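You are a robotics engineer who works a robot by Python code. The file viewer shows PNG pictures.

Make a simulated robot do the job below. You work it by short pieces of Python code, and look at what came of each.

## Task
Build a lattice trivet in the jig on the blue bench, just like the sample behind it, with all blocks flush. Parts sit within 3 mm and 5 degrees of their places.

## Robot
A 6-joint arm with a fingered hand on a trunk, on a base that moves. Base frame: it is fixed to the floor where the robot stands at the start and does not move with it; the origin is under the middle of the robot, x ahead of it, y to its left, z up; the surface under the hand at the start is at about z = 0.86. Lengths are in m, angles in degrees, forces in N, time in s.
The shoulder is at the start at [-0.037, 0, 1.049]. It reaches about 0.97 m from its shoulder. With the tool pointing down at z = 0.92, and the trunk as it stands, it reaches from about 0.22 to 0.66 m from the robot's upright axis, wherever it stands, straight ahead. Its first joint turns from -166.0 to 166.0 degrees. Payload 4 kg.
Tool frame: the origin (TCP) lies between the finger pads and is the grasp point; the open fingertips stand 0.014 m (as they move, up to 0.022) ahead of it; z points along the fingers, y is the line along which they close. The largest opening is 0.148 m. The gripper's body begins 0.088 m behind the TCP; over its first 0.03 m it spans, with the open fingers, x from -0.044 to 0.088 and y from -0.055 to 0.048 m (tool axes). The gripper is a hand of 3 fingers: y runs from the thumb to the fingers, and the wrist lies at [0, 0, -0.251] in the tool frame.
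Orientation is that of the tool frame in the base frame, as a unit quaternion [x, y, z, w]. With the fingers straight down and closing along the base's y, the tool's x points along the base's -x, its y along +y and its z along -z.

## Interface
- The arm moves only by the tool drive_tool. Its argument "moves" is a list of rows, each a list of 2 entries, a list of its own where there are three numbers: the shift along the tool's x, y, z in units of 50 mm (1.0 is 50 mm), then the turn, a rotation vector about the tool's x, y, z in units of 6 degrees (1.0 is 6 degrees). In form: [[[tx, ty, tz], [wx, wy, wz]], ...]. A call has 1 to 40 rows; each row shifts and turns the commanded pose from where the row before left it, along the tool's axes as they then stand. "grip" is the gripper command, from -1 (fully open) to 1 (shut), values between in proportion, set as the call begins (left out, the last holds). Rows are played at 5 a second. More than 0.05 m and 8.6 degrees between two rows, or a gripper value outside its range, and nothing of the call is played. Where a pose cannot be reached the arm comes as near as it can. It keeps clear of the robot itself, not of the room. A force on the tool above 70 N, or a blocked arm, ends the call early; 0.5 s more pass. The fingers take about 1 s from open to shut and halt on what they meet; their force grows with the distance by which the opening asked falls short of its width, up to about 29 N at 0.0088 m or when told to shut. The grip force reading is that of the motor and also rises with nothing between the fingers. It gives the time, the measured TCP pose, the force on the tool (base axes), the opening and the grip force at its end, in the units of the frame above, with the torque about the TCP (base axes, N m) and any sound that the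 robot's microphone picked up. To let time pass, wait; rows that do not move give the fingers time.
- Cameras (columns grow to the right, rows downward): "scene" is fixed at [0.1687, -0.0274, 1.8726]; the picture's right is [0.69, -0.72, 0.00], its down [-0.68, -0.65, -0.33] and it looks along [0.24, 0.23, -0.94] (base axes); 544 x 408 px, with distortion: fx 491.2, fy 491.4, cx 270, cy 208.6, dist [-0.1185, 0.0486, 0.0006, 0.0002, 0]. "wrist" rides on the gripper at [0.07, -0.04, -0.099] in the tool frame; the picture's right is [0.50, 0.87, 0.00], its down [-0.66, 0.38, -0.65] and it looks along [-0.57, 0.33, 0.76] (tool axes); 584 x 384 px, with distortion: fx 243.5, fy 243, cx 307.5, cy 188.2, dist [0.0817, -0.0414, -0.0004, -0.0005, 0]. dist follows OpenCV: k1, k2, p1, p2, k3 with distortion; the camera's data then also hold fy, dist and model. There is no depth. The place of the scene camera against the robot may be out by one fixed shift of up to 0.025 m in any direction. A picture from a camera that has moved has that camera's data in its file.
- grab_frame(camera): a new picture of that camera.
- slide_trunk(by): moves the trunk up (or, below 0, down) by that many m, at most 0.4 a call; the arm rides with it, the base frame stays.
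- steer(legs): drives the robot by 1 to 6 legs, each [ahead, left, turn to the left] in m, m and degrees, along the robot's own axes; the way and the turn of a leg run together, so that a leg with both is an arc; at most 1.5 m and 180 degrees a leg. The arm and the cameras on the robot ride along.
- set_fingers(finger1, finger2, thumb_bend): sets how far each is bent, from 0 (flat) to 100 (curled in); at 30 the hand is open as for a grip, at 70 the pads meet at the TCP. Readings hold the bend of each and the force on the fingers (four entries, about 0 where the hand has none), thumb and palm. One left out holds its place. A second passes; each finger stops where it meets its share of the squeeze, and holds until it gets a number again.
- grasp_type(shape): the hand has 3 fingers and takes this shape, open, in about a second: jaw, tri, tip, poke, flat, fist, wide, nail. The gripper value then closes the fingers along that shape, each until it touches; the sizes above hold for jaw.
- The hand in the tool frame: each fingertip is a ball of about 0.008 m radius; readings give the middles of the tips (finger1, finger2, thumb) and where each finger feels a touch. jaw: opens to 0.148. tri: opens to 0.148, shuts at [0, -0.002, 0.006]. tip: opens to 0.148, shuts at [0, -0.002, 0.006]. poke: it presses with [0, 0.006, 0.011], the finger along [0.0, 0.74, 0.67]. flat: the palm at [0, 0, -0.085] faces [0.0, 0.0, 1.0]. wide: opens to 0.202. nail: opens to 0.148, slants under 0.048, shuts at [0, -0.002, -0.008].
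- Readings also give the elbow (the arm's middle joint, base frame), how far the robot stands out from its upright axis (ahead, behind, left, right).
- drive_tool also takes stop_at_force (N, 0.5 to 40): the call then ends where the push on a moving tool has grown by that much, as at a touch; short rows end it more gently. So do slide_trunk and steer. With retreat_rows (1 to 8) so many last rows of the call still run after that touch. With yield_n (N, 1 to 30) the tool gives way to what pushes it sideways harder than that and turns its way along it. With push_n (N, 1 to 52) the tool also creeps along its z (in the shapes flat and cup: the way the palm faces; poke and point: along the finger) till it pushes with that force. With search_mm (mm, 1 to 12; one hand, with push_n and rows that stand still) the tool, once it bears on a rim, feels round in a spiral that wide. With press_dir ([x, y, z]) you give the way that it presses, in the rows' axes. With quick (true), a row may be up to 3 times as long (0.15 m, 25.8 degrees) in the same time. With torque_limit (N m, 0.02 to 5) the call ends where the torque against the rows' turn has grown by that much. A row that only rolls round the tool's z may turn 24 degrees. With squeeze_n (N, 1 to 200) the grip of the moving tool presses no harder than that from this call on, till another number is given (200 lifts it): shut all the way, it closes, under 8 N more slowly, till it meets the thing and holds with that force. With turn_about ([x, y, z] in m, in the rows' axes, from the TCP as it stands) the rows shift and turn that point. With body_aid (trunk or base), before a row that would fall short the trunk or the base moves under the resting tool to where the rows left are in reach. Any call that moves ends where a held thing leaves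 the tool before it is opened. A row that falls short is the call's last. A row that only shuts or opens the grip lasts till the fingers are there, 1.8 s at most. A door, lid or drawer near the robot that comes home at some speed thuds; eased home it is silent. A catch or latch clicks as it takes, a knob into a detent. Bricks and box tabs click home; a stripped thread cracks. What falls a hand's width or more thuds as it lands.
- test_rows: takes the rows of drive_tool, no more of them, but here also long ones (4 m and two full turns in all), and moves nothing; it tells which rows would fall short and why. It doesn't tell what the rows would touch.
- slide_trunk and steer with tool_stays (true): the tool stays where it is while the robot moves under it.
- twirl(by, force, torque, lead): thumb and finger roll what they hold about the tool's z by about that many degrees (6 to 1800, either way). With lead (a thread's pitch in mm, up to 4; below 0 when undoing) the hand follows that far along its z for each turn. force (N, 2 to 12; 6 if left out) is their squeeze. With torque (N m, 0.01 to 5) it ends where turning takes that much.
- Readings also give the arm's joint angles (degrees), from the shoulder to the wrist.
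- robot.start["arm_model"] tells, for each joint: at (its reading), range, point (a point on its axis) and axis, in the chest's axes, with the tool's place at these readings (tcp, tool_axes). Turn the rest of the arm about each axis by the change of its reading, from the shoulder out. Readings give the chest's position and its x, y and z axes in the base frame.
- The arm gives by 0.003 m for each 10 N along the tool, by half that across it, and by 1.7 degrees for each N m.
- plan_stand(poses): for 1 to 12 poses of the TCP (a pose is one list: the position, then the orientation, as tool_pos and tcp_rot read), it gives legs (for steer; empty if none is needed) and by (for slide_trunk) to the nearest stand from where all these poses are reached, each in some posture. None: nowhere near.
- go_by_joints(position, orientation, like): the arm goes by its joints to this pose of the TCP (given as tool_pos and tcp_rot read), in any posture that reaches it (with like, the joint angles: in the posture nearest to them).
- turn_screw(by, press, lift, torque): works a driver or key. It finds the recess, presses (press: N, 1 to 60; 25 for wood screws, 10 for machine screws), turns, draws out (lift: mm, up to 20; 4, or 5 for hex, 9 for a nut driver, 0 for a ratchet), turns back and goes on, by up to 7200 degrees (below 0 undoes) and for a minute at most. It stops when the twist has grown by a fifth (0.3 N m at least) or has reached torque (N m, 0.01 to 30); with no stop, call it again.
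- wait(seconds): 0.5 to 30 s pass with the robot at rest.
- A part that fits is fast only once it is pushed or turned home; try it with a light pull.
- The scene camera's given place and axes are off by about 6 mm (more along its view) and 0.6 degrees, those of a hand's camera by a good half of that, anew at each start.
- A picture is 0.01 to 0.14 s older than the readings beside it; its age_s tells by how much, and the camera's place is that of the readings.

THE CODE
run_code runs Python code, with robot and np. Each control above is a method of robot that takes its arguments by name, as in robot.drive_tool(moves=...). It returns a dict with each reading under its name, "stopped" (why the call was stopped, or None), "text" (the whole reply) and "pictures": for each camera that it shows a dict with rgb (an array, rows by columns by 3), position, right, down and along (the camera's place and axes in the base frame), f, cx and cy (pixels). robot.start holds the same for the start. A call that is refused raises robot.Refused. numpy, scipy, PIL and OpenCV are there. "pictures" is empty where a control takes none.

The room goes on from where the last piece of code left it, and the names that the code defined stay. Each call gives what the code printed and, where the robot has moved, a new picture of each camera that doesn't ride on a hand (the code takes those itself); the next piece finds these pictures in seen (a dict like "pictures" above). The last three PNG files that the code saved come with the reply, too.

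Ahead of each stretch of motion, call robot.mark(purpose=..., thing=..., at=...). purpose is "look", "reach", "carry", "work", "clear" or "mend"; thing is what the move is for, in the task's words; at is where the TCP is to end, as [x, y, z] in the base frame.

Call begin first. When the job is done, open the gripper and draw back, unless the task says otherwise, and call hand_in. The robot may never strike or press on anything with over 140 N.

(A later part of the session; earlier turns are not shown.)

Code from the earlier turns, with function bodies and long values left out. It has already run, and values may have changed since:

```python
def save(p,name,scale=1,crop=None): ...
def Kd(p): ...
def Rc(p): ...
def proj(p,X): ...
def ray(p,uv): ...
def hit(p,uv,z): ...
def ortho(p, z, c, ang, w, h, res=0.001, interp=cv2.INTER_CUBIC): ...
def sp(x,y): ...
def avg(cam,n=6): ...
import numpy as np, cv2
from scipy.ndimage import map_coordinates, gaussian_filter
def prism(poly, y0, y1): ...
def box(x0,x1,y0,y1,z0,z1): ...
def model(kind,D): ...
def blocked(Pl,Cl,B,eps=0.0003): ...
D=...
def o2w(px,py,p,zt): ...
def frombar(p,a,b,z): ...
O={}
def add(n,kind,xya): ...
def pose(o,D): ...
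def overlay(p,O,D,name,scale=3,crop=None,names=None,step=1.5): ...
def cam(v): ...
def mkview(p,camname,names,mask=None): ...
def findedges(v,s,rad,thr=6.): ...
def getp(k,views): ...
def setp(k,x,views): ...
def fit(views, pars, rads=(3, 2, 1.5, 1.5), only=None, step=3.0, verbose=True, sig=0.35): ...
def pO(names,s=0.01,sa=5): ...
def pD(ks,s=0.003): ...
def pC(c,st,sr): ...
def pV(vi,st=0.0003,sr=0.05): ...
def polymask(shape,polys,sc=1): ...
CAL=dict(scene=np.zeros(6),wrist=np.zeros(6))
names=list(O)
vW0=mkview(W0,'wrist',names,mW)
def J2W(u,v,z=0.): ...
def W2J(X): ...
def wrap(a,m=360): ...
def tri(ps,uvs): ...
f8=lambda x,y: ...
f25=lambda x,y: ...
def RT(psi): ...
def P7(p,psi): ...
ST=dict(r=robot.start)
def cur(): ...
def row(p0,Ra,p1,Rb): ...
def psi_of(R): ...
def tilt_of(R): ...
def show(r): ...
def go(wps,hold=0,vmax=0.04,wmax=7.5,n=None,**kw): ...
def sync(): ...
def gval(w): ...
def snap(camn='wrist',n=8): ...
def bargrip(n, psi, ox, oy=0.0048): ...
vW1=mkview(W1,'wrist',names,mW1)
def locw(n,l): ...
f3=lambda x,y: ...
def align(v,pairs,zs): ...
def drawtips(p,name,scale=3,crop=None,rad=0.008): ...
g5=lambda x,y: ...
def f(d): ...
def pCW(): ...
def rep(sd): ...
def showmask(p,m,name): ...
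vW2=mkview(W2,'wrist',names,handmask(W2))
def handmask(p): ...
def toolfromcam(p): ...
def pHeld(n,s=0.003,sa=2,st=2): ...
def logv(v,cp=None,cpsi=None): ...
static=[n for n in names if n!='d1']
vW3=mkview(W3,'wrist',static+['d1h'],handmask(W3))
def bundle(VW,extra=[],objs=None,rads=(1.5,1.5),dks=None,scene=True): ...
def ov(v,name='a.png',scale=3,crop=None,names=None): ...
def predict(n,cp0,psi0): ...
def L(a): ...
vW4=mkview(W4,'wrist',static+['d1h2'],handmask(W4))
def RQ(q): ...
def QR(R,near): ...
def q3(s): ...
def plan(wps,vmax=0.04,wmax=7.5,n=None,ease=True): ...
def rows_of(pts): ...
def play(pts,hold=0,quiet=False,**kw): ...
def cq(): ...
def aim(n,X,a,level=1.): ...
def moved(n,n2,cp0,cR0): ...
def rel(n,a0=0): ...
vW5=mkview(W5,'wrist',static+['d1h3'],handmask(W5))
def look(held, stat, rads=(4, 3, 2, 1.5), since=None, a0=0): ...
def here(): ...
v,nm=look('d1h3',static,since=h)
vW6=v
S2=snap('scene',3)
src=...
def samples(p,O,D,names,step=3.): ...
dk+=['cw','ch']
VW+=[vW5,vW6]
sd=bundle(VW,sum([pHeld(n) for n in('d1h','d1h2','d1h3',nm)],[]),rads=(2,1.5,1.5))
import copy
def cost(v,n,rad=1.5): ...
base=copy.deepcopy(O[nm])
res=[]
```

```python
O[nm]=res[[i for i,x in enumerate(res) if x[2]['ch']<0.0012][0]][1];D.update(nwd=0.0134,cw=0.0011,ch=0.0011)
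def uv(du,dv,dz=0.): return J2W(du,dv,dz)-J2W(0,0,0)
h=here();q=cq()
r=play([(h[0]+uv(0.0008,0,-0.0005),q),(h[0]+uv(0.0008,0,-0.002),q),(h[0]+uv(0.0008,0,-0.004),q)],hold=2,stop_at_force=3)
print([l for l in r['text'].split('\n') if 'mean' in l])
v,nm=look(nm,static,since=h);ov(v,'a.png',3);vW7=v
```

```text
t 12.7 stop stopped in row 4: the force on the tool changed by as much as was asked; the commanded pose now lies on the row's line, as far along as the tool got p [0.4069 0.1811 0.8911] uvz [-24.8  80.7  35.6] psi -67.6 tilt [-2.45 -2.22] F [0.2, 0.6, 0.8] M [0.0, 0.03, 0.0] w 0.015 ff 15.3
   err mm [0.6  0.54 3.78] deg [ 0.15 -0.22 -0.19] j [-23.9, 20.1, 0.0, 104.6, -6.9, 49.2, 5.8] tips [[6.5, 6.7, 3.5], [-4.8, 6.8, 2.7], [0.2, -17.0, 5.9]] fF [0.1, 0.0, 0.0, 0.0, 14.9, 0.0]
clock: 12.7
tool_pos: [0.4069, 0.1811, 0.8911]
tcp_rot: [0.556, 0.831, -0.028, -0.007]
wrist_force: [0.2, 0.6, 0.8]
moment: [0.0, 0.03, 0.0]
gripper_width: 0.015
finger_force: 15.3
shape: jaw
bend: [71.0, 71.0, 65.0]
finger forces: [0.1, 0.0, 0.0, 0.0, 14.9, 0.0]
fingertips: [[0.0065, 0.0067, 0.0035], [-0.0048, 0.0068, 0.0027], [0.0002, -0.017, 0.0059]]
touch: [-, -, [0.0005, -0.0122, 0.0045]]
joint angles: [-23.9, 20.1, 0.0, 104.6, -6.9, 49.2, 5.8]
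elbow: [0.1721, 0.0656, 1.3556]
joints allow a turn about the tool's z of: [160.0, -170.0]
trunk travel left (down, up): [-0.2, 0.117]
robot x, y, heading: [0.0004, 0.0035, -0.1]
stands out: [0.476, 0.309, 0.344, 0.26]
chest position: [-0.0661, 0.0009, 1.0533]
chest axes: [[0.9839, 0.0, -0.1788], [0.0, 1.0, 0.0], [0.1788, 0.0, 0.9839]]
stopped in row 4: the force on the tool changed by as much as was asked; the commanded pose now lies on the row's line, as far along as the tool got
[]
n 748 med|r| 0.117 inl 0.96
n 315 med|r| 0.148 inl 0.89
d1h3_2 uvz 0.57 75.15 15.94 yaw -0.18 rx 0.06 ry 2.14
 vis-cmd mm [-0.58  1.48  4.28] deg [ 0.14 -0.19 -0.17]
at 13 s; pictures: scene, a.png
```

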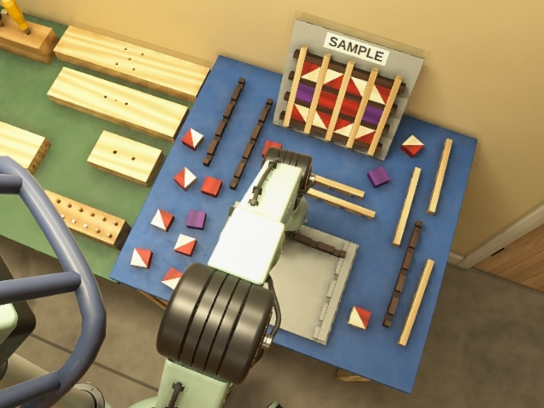

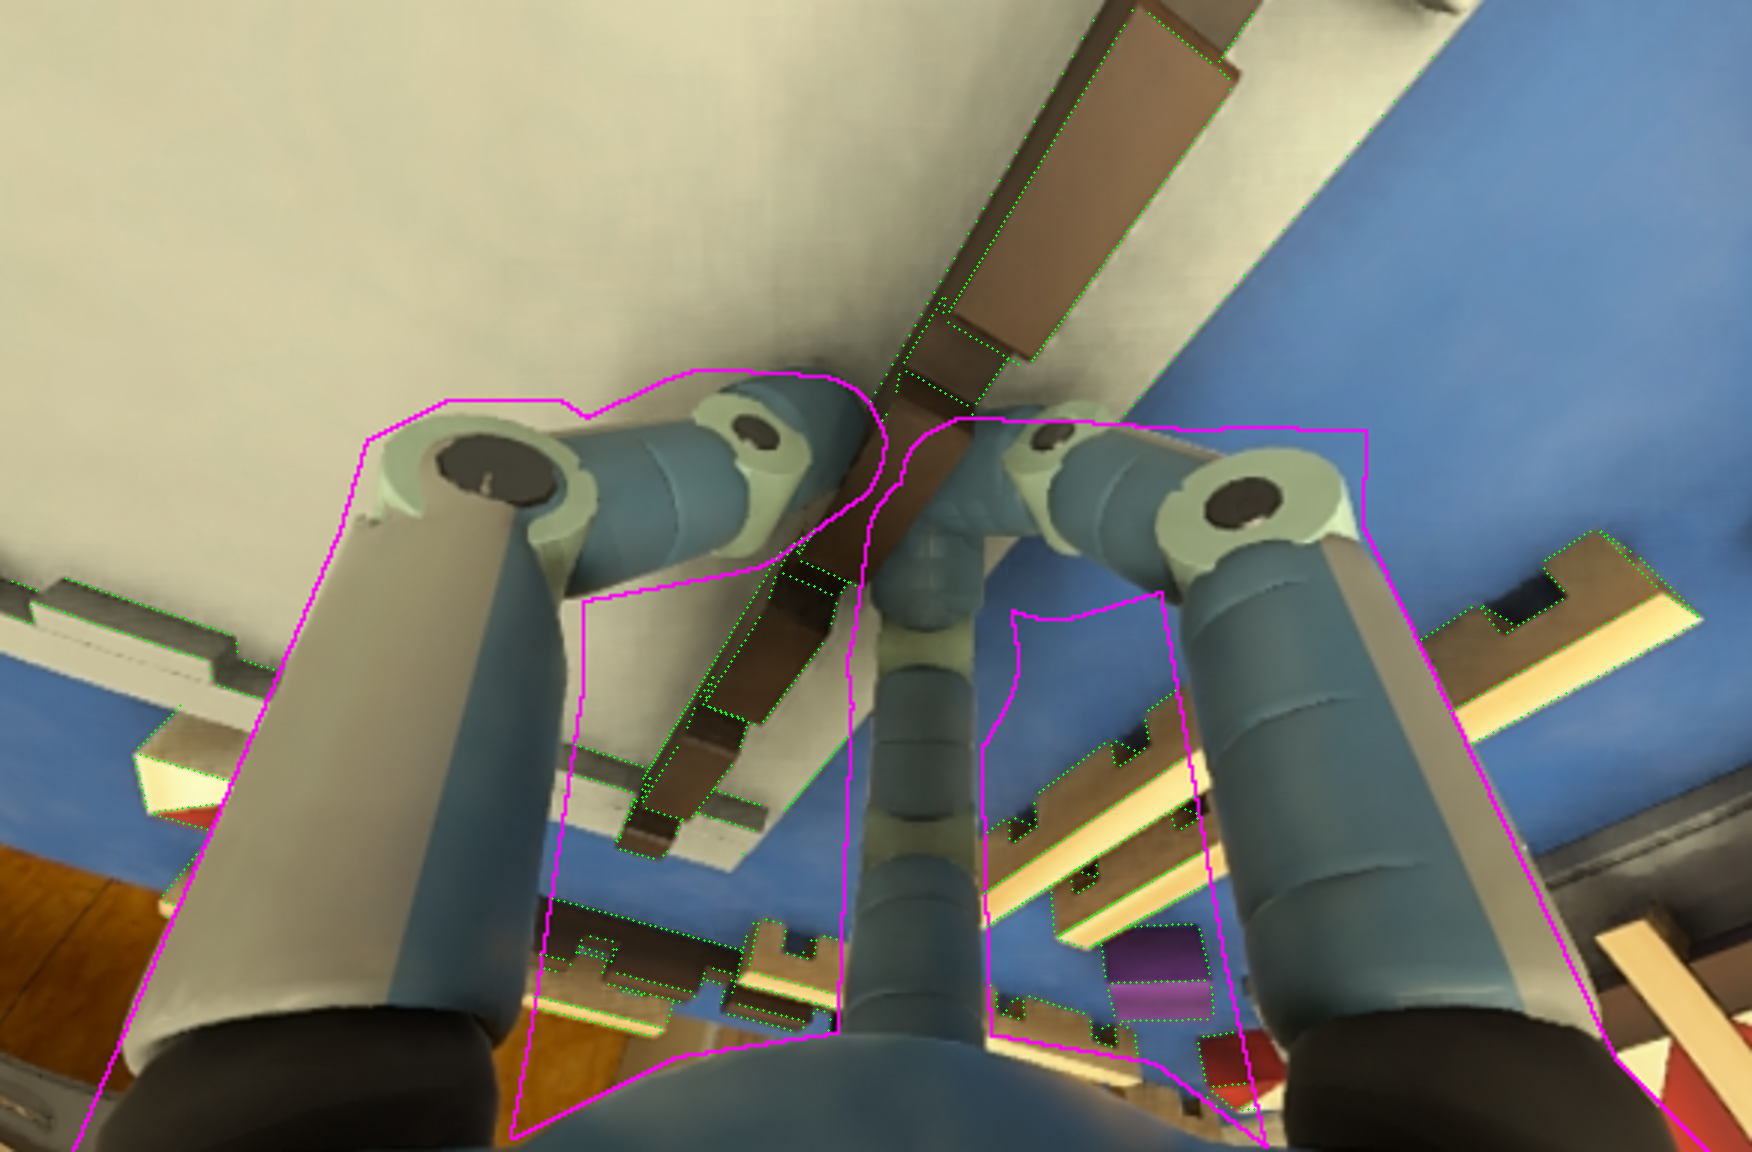

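```python
# command after the stop: on the row's line where the tool got to
ST['cp']=h[0]+uv(0.0008,0,-0.0005);v['cp']=ST['cp'].copy()
robot.mark(purpose='work',thing='dark bar',at=L(ST['cp']-[0,0,0.004]))
h=here();q=cq()
r=play([(h[0]+uv(0.0003,-0.0005,-0.0006),q),(h[0]+uv(0.0005,-0.0012,-0.001),q)],hold=3)
print([l for l in r['text'].split('\n') if 'mean' in l])
v,nm=look(nm,static,since=h);ov(v,'a.png',3);vW8=v
```

```text
t 13.8 stop None p [0.4059 0.1799 0.8916] uvz [-24.   79.4  36.1] psi -67.6 tilt [-2.45 -2.22] F [0.8, -0.4, 0.3] M [0.01, 0.02, -0.01] w 0.0151 ff 15.2
   err mm [0.52 0.26 1.78] deg [ 0.15 -0.22 -0.19] j [-23.8, 20.0, 0.0, 104.8, -6.9, 49.1, 5.8] tips [[6.5, 6.7, 3.5], [-4.8, 6.8, 2.7], [0.2, -17.0, 5.9]] fF [0.1, 0.0, 0.0, 0.1, 14.5, 0.0]
['mean force: [0.42, 0.25, 0.22]']
n 742 med|r| 0.116 inl 0.96
n 313 med|r| 0.15 inl 0.9
d1h3_3 uvz 0.85 74.54 15.86 yaw 0.13 rx 0.1 ry 2.12
 vis-cmd mm [-0.3   1.81  1.81] deg [ 0.15 -0.21 -0.15]
at 14 s; pictures: scene, a.png
```

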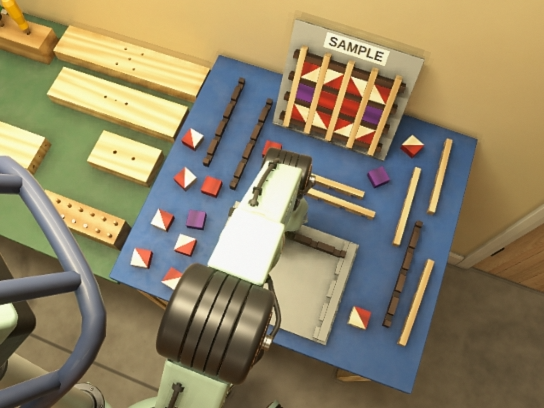

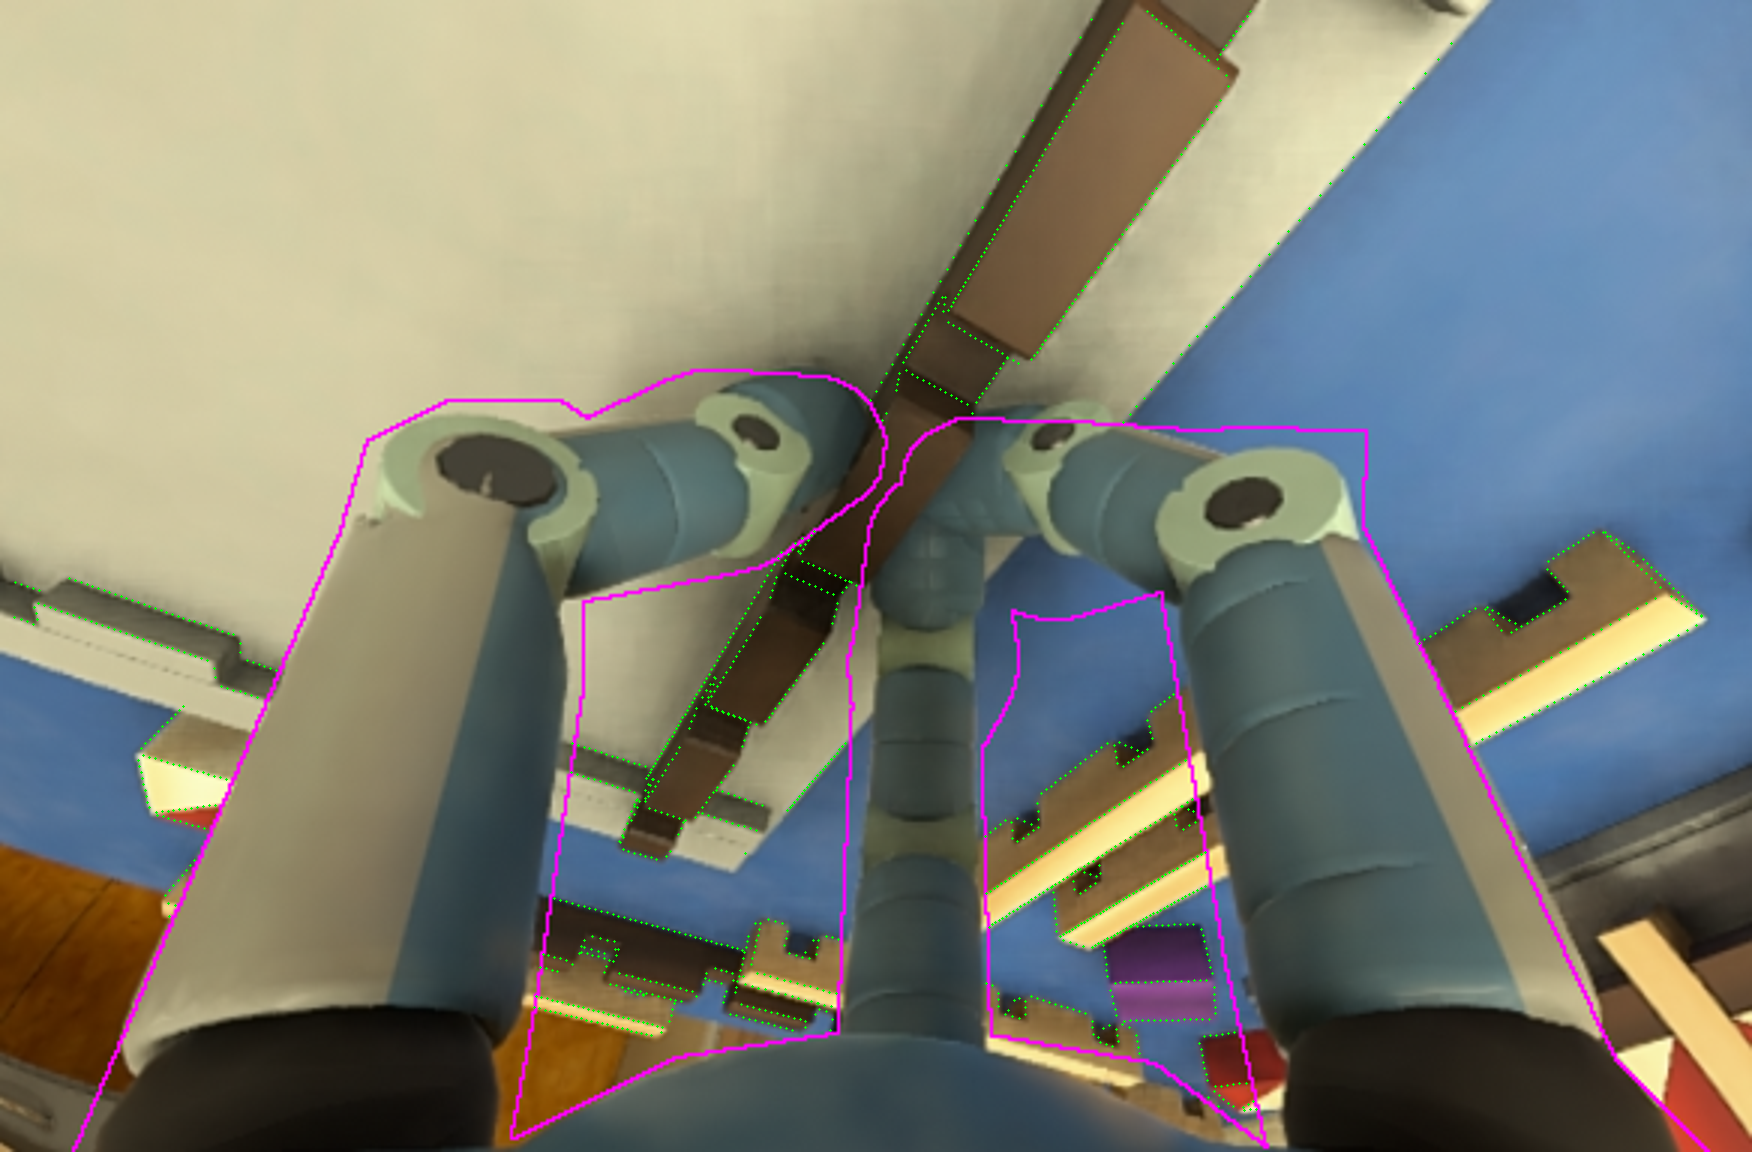

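```python
h=here();q=cq()
r=play([(h[0]+uv(0,0,-0.0013),q),(h[0]+uv(0,0.0003,-0.0015),q),(h[0]+uv(0,0.0006,-0.0016),q),(h[0]+uv(0,0.0009,-0.0017),q)],hold=3)
print([l for l in r['text'].split('\n') if 'mean' in l])
v,nm=look(nm,static,since=h);ov(v,'a.png',3);vW9=v
```

```text
t 15.3 stop None p [0.4051 0.1812 0.8909] uvz [-25.5  79.1  35.4] psi -67.6 tilt [-2.45 -2.22] F [0.7, 0.1, 7.0] M [0.01, 0.02, 0.03] w 0.0151 ff 14.9
   err mm [-1.11  1.21  2.78] deg [ 0.15 -0.22 -0.19] j [-23.9, 20.2, 0.0, 104.7, -6.9, 49.1, 5.8] tips [[6.5, 6.7, 3.5], [-4.8, 6.8, 2.7], [0.2, -17.0, 5.9]] fF [0.0, 0.1, 0.0, 0.1, 15.7, 0.0]
['mean force: [-0.29, 0.09, 6.71]']
n 745 med|r| 0.109 inl 0.96
n 312 med|r| 0.14 inl 0.88
d1h3_4 uvz 0.84 74.61 15.80 yaw 0.12 rx -0.49 ry 2.17
 vis-cmd mm [-0.93  1.6   2.79] deg [ 0.14 -0.21 -0.16]
at 15 s; pictures: scene, a.png
```

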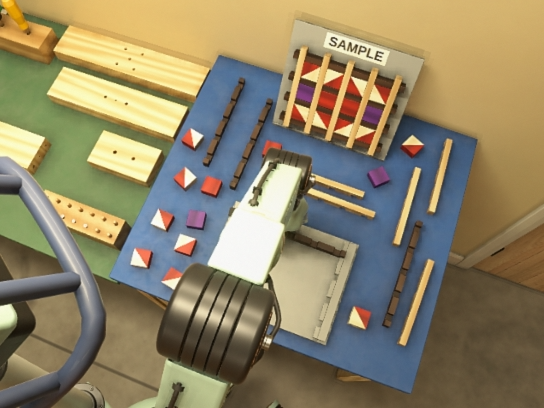

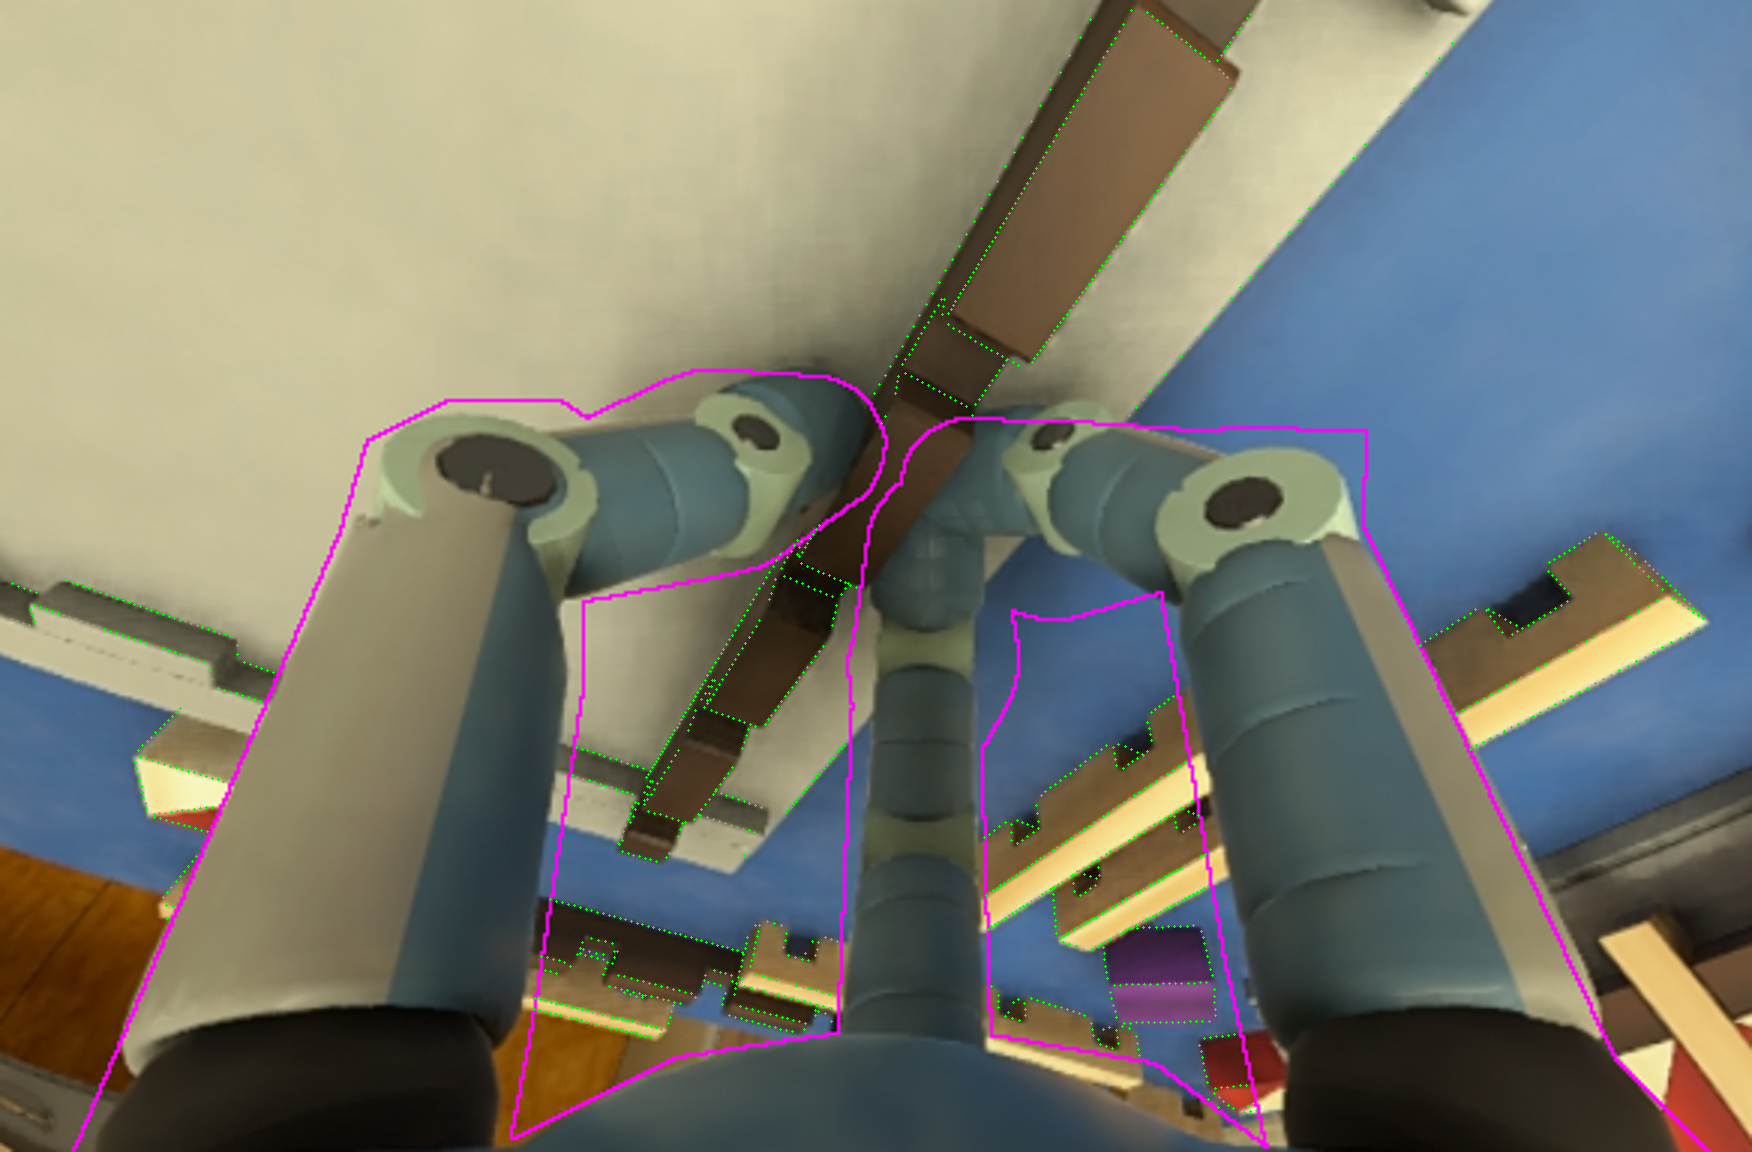

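```python
h=here();q=cq()
r=play([(h[0]+uv(0.0003,0.0002,0.0008),q),(h[0]+uv(0.0005,0.0005,0.0008),q),(h[0]+uv(0.0005,0.0008,0.0008),q)],hold=3)
print([l for l in r['text'].split('\n') if 'mean' in l])
v,nm=look(nm,static,since=h);ov(v,'a.png',3);vW10=v
```

```text
t 16.6 stop None p [0.4051 0.1812 0.8912] uvz [-25.5  79.1  35.7] psi -67.6 tilt [-2.51 -2.31] F [-1.2, -0.7, 2.5] M [0.01, 0.05, -0.05] w 0.0151 ff 15.1
   err mm [-2.04  1.37  2.28] deg [ 0.06 -0.15 -0.19] j [-23.9, 20.1, 0.0, 104.7, -6.9, 49.1, 5.8] tips [[6.5, 6.7, 3.5], [-4.8, 6.8, 2.7], [0.2, -17.0, 5.9]] fF [0.0, 0.0, 0.1, 0.1, 15.2, 0.0]
['mean force: [-0.32, 0.25, 2.94]']
n 745 med|r| 0.124 inl 0.96
n 313 med|r| 0.144 inl 0.88
d1h3_5 uvz 0.84 74.59 15.82 yaw 0.11 rx -0.42 ry 2.15
 vis-cmd mm [-1.89  1.72  2.26] deg [ 0.13 -0.18 -0.16]
at 17 s; pictures: scene, a.png
```

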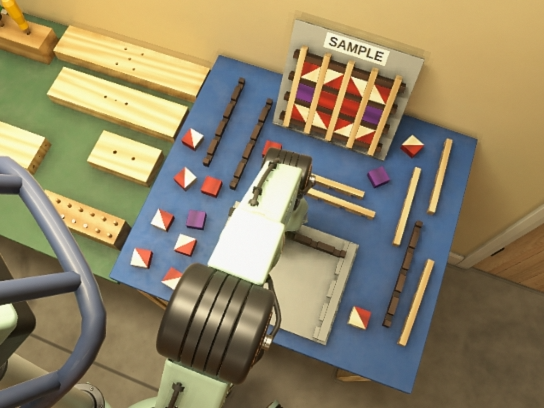

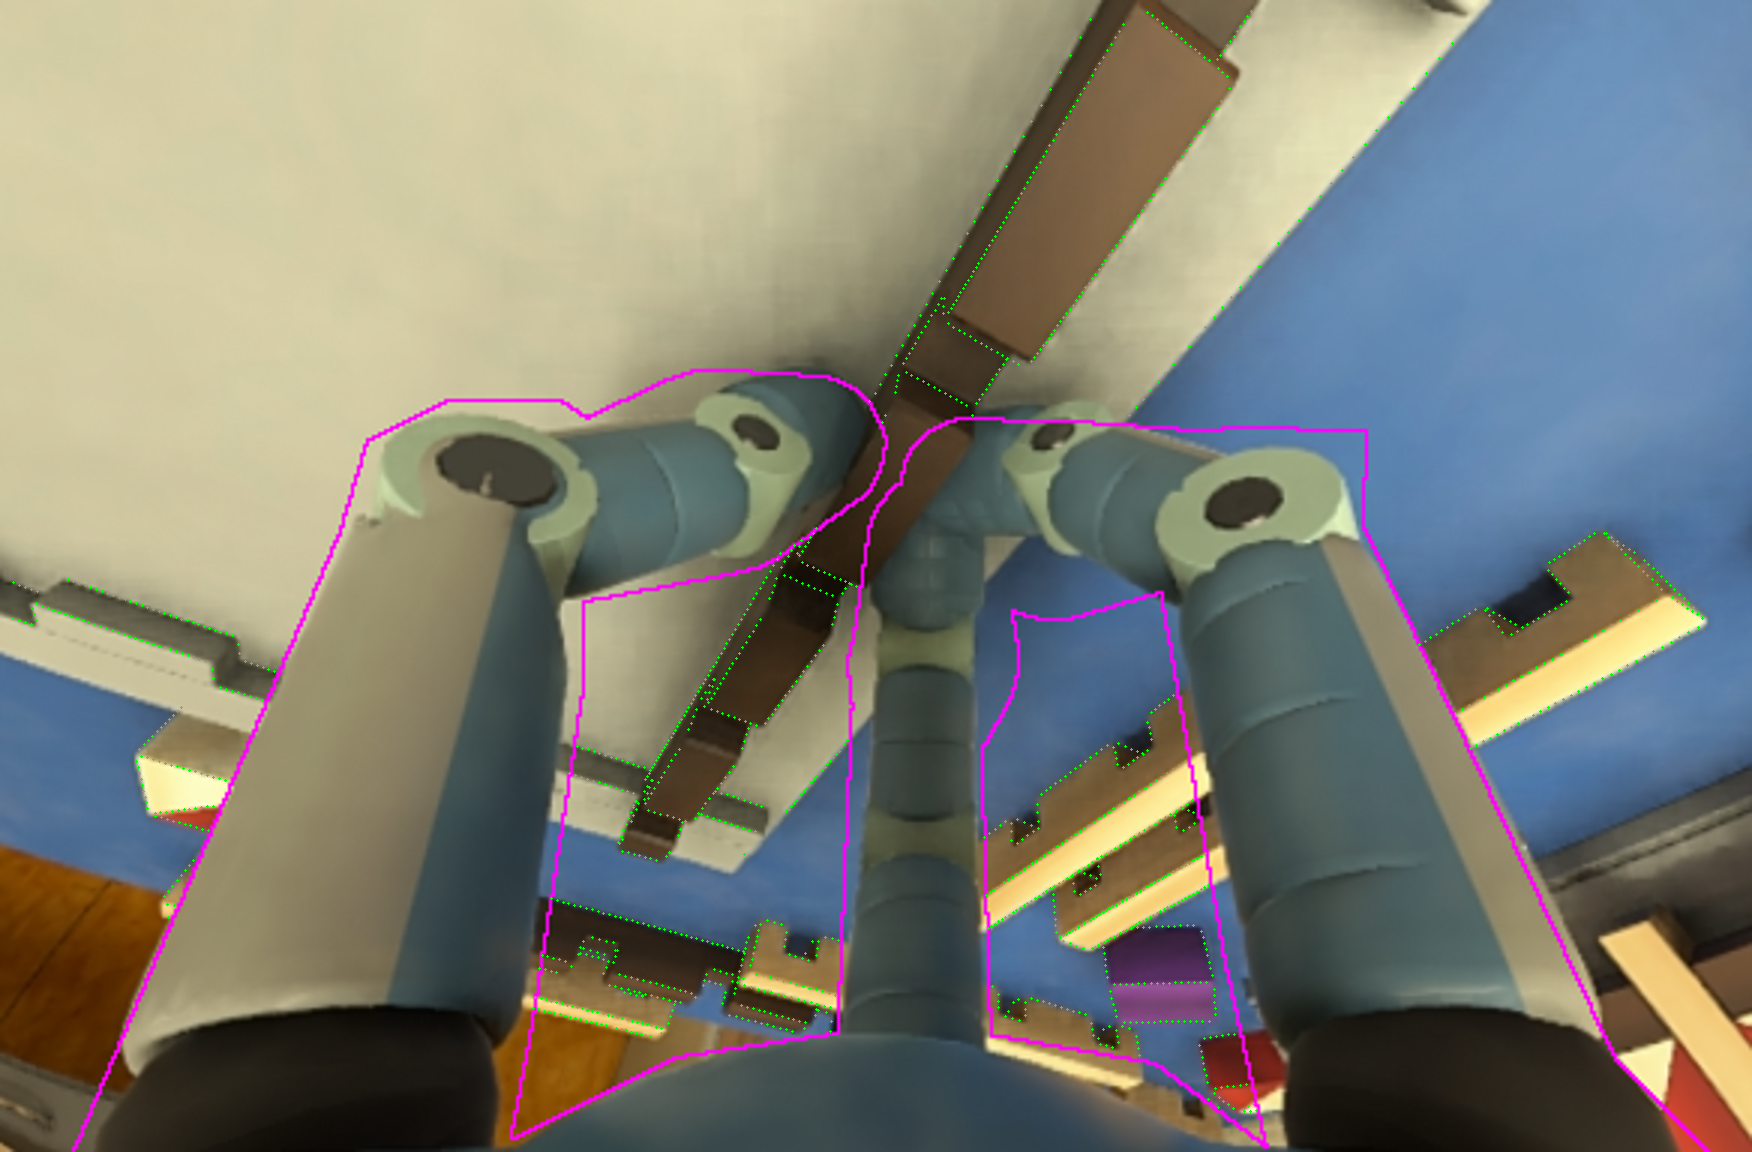

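```python
h=here();q=cq()
r=play([(h[0]+uv(0.,0.0003,0),q),(h[0]+uv(0.,0.0006,0),q),(h[0]+uv(0.,0.0009,-0.0001),q)],hold=3)
print([l for l in r['text'].split('\n') if 'mean' in l])
v,nm=look(nm,static,since=h);vW11=v
```

```text
t 17.9 stop None p [0.4077 0.1799 0.8889] uvz [-23.4  81.   33.4] psi -67.61 tilt [-2.48 -2.47] F [-1.3, -0.9, -0.5] M [-0.01, 0.04, 0.01] w 0.0151 ff 14.8
   err mm [-0.27 -0.28  0.08] deg [-0.1  -0.19 -0.18] j [-23.8, 20.5, 0.0, 104.5, -7.0, 49.0, 5.8] tips [[6.0, 6.6, 2.4], [-5.4, 5.6, 3.0], [0.2, -17.0, 5.9]] fF [0.0, 0.0, 0.0, 0.0, 16.0, 0.1]
['mean force: [-2.38, -0.95, 0.64]']
n 750 med|r| 0.116 inl 0.95
n 329 med|r| 0.13 inl 0.88
d1h3_6 uvz 1.16 75.41 14.28 yaw -0.06 rx -0.21 ry 1.32
 vis-cmd mm [-1.6   1.52  0.64] deg [ 0.1  -0.15 -0.16]
at 18 s; pictures: scene
```

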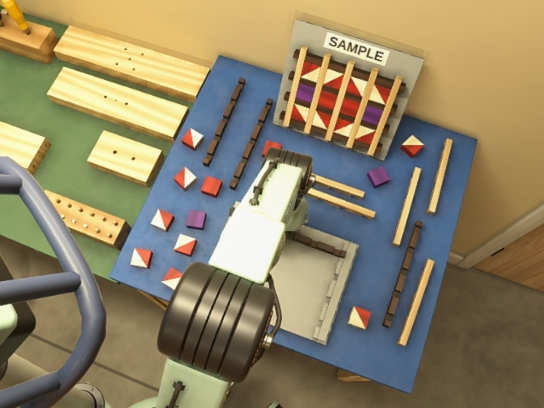

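```python
h=here();q=cq()
r=play([(h[0]+uv(-0.0002,-0.0005,-0.0015),q),(h[0]+uv(-0.0004,-0.0008,-0.0035),q)],hold=2)
print([l for l in r['text'].split('\n') if 'mean' in l])
v,nm=look(nm,static,since=h);vW12=v;ov(v,'a.png',3)
```

```text
t 18.8 stop None p [0.4055 0.1799 0.8864] uvz [-24.2  79.   30.9] psi -67.61 tilt [-2.42 -2.38] F [-0.5, -0.5, 0.8] M [-0.03, 0.02, -0.03] w 0.0151 ff 15.0
   err mm [-1.58 -0.34  1.08] deg [-0.01 -0.25 -0.19] j [-23.8, 20.7, 0.0, 104.7, -7.0, 48.6, 5.9] tips [[6.0, 6.6, 2.4], [-5.4, 5.6, 3.0], [0.2, -17.0, 5.9]] fF [0.1, 0.0, 0.0, 0.1, 15.5, 0.0]
['mean force: [-0.92, -0.22, 0.73]']
n 739 med|r| 0.125 inl 0.95
n 307 med|r| 0.118 inl 0.89
d1h3_7 uvz 1.16 75.42 11.96 yaw -0.05 rx 0.0 ry 0.18
 vis-cmd mm [-0.81  1.51  1.24] deg [ 0.11 -0.23 -0.17]
at 19 s; pictures: scene, a.png
```

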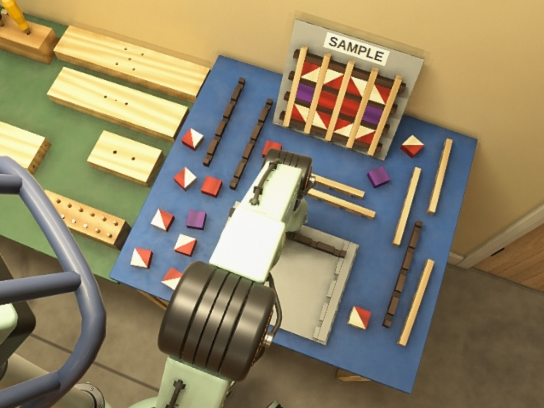

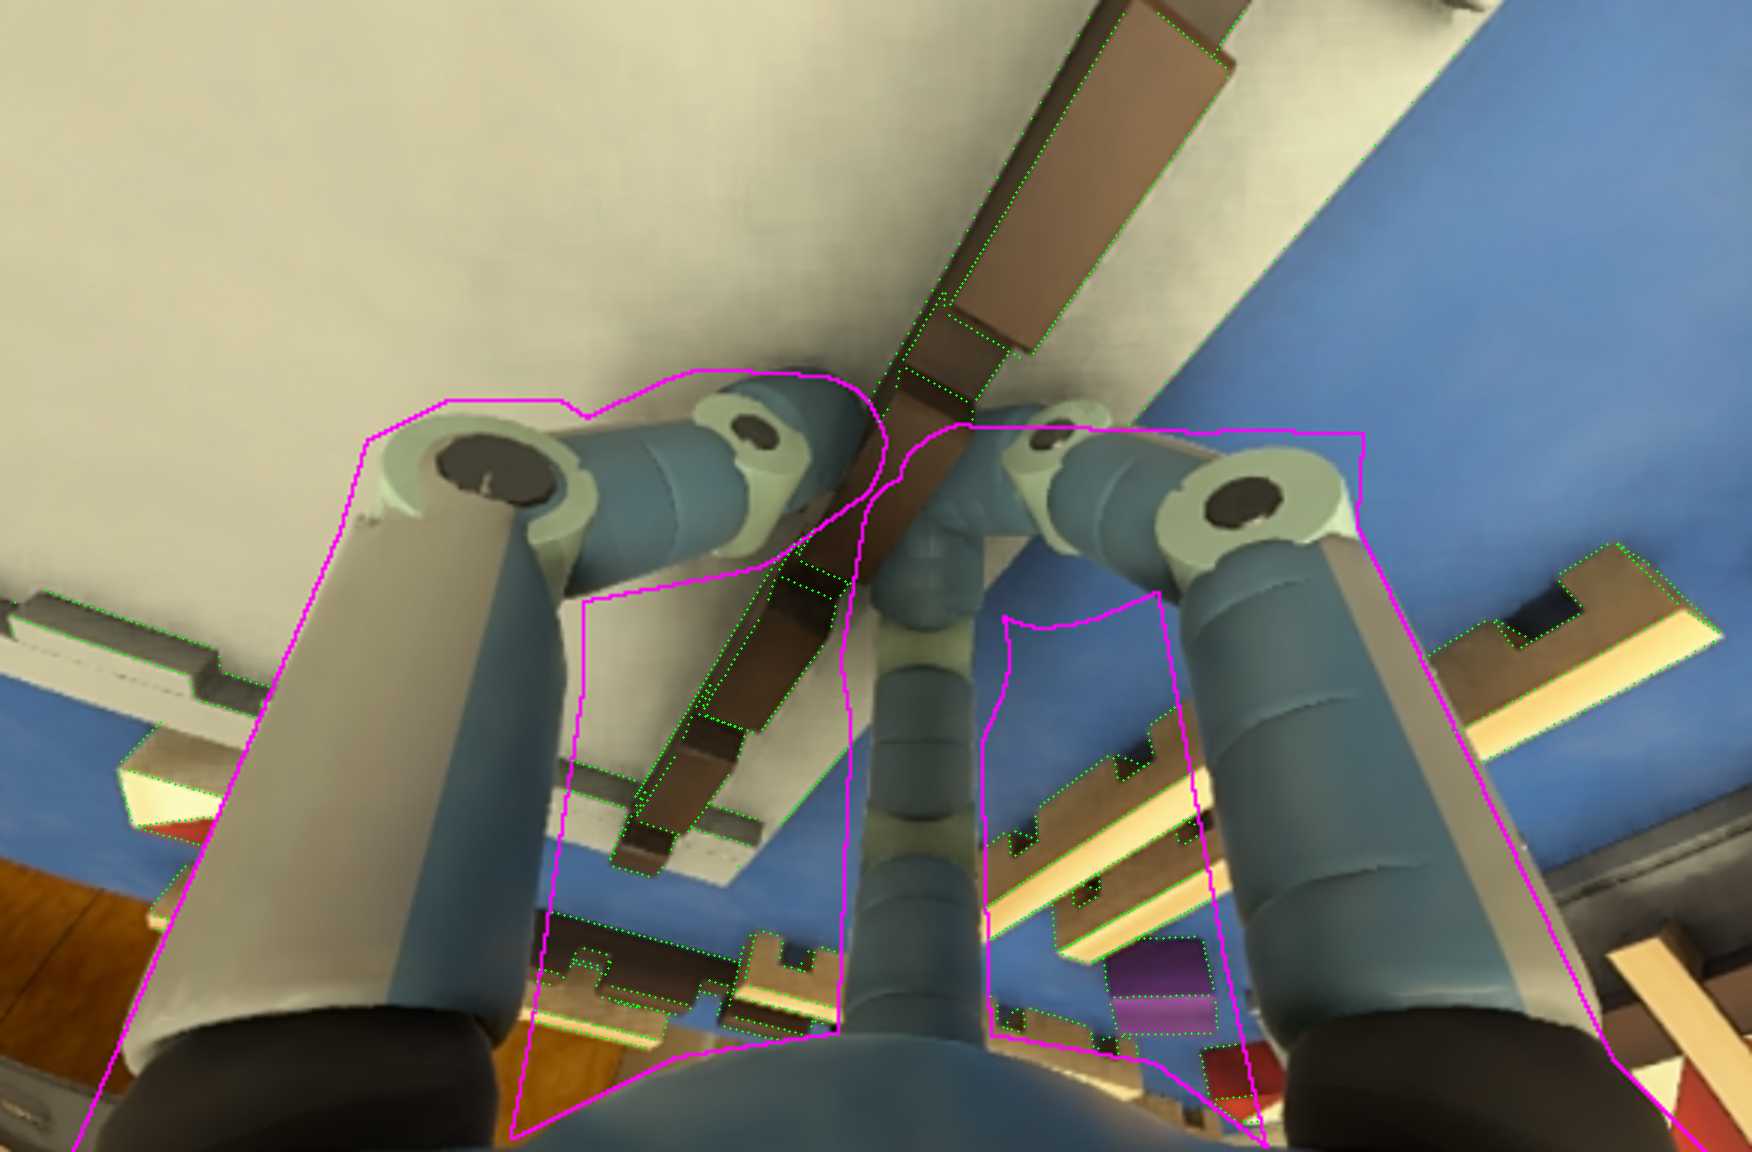

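```python
GAM=[1.0]
def prep(rgb):
    x=rgb.astype(float)/255;return gaussian_filter(x**GAM[0],(0.4,0.4,0))
def findedges(v,s,rad,thr=5.):
    if v.get('gam')!=GAM[0]: v['img']=prep(v['raw']['rgb']);v['gam']=GAM[0]
    o=np.arange(-rad-1,rad+1.01,0.25);tg=np.c_[s['nr'][:,1],-s['nr'][:,0]]
    prof=0
    for k in(-1,0,1):
        pts=s['uv'][:,None,:]+o[None,:,None]*s['nr'][:,None,:]+k*tg[:,None,:]
        prof=prof+np.stack([map_coordinates(v['img'][...,c],[pts[...,1],pts[...,0]],order=1,mode='nearest') for c in range(3)],-1)/3
    g=np.linalg.norm(prof[:,4:]-prof[:,:-4],axis=2);oo=o[2:-2]
    ps=np.maximum(prof,1e-6)**(1/GAM[0])*255;gs=np.linalg.norm(ps[:,4:]-ps[:,:-4],axis=2)
    pk=(g[:,1:-1]>=g[:,:-2])&(g[:,1:-1]>g[:,2:])&(gs[:,1:-1]>thr)
    sc=np.where(pk,np.sqrt(gs[:,1:-1])*np.exp(-0.5*(oo[1:-1]/(0.6*rad))**2),0)
    i=sc.argmax(1)+1;ok=sc.max(1)>0;r=np.arange(len(i))
    a,b,c_=g[r,i-1],g[r,i],g[r,i+1]
    off=oo[i]+0.25*0.5*(a-c_)/np.minimum(a-2*b+c_,-1e-9)
    return ok,s['uv']+off[:,None]*s['nr'],np.clip(gs[r,i]/25.,0.3,1)
O['D1']=dict(kind='dark',x=O[nm]['x'],y=O[nm]['y'],a=O[nm]['a'],dz=D['tp']);d_=uv(-0.0006,0);O['D1']['x']+=d_[0];O['D1']['y']+=d_[1]
vW12['names']=static+['D1']
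for v_ in (vW3,vW4,vW5): v_['skip']=[n for n in v_['names'] if n.startswith('d1h')]
VW=[vW0,vW1,vW2,vW3,vW4,vW5,vW12]
sav=(copy.deepcopy(O),dict(D),copy.deepcopy(CAL),[v_['d'].copy() for v_ in VW])
for g_ in (1.0,1.6,2.2):
    GAM[0]=g_;D.update(nwd=0.0134,cw=0.001,ch=0.0017);O['D1']['dz']=D['tp']
    sd=fit(VW,pO(names+['D1'],0.002,0.5)+pD(dk)+pD(['zt'],0.01)+pCW()+sum([pV(i,.0006,.08) for i in range(len(VW))],[]),rads=(1.5,1.2,1.2));print(g_);rep(sd);rel('D1');print(cost(vW12,'D1'))
```

```text
n 7839 med|r| 0.134 inl 0.95
1.0
{'P': (50.02, 0.08), 'Ld': (236.84, 0.4), 'wd': (12.9, 0.04), 'hd': (19.37, 0.07), 'nwd': (13.66, 0.09), 'ndd': (10.05, 0.09), 'Ll': (186.88, 0.29), 'wl': (13.29, 0.05), 'hl': (19.43, 0.05), 'nwl': (13.82, 0.1), 'ndl': (9.98, 0.07), 'sb': (36.04, 0.07), 'hb': (19.24, 0.06), 'ja': (139.84, 0.21), 'jb': (109.65, 0.18), 'tp': (11.72, 0.1), 'tr': (19.91, 0.13), 'tt': (19.86, 0.1), 'xi': (119.26, 0.19), 'xt': (109.93, 0.16), 'sw': (13.98, 0.13), 'cw': (-0.13, 0.41), 'ch': (0.71, 0.11), 'zt': (855.59, 2.76)}
wrist [ 2.48  4.5  11.42] [ 0.24  0.15 -0.31] [0.43, 1.83, 2.08, 0.63, 1.03, 1.12]
jig {'x': 0.3417, 'y': 0.1273, 'a': -67.4855, 'dz': 0.0} [0.0004, 0.0004, 0.0766]
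D1 uvz 0.58 75.53 11.69 yaw -0.09 rx 0 ry 0
0.15749698799722053
n 7837 med|r| 0.128 inl 0.95
1.6
{'P': (50.01, 0.08), 'Ld': (236.97, 0.39), 'wd': (12.92, 0.04), 'hd': (19.7, 0.07), 'nwd': (13.5, 0.09), 'ndd': (10.03, 0.09), 'Ll': (186.92, 0.29), 'wl': (13.01, 0.05), 'hl': (19.59, 0.05), 'nwl': (14.03, 0.1), 'ndl': (10.18, 0.07), 'sb': (35.96, 0.07), 'hb': (19.41, 0.06), 'ja': (139.75, 0.21), 'jb': (109.6, 0.18), 'tp': (11.78, 0.1), 'tr': (20.14, 0.13), 'tt': (20.07, 0.1), 'xi': (119.3, 0.19), 'xt': (109.96, 0.16), 'sw': (14.16, 0.13), 'cw': (0.21, 0.46), 'ch': (0.62, 0.11), 'zt': (855.42, 2.76)}
wrist [ 2.64  4.42 11.48] [ 0.26  0.17 -0.3 ] [0.43, 1.83, 2.08, 0.62, 1.03, 1.13]
jig {'x': 0.3418, 'y': 0.1274, 'a': -67.4926, 'dz': 0.0} [0.0004, 0.0004, 0.0767]
D1 uvz 0.35 75.49 11.72 yaw -0.09 rx 0 ry 0
0.1627843583486486
n 7929 med|r| 0.143 inl 0.93
2.2
{'P': (49.99, 0.08), 'Ld': (237.01, 0.4), 'wd': (12.95, 0.04), 'hd': (19.97, 0.07), 'nwd': (13.32, 0.12), 'ndd': (9.99, 0.09), 'Ll': (186.99, 0.29), 'wl': (12.78, 0.05), 'hl': (19.76, 0.06), 'nwl': (14.26, 0.1), 'ndl': (10.38, 0.07), 'sb': (35.88, 0.07), 'hb': (19.58, 0.06), 'ja': (139.67, 0.21), 'jb': (109.56, 0.18), 'tp': (11.87, 0.1), 'tr': (20.4, 0.13), 'tt': (20.31, 0.1), 'xi': (119.32, 0.19), 'xt': (110.01, 0.16), 'sw': (14.28, 0.13), 'cw': (0.27, 0.1), 'ch': (0.71, 0.25), 'zt': (855.14, 2.76)}
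wrist [ 2.66  4.36 11.54] [ 0.26  0.17 -0.31] [0.43, 1.83, 2.08, 0.62, 1.03, 1.13]
jig {'x': 0.3418, 'y': 0.1274, 'a': -67.4962, 'dz': 0.0} [0.0004, 0.0004, 0.0769]
D1 uvz 0.18 75.43 11.78 yaw -0.08 rx 0 ry 0
0.1590972999316285
at 19 s; pictures: none, as the robot has not moved
```

```python
GAM[0]=1.9
def strip(v,n,z,x0,x1,res=0.0001,hw=0.012):
    R,t=pose(O[n],D);xs=np.arange(x0,x1,res);ys=np.arange(hw,-hw,-res);X,Y=np.meshgrid(xs,ys)
    Pw=np.stack([X,Y,np.full_like(X,z)],-1).reshape(-1,3)@R.T+t
    m=proj(cam(v),Pw).reshape(len(ys),len(xs),2).astype(np.float32)
    im=cv2.remap(v['raw']['rgb'],m[...,0],m[...,1],cv2.INTER_CUBIC);im=(np.clip((im/255.)**0.6*1.2,0,1)*255).astype(np.uint8)
    for k in(-2,-1,0,1,2):
        for e in(-1,1):
            i=int(round((k*0.05+e*0.0067-x0)/res))
            if 0<=i<len(xs): im[:30,i]=(0,255,0);im[-30:,i]=(0,255,0)
    print((cam(v)['position']-t)@R*1e3)
    return im
ims=[strip(vW12,'D1',0.0198,-0.12,0.02),strip(vW2,'d1',0.0198,-0.12,0.02),strip(vW12,'D1',0.0198,-0.02,0.12),strip(vW2,'d1',0.0198,-0.02,0.12)]
w_=min(i.shape[1] for i in ims);save(np.concatenate([i[:,:w_] for i in ims]),'a.png')
save(vW12['raw'],'b.png',12,(400,120,584,230))
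```

```text
[-89.58759219 -22.74809055 113.64371131]
[-88.03983125 -27.94027255 155.19753972]
[-89.58759219 -22.74809055 113.64371131]
[-88.03983125 -27.94027255 155.19753972]
at 19 s; pictures: a.png
```

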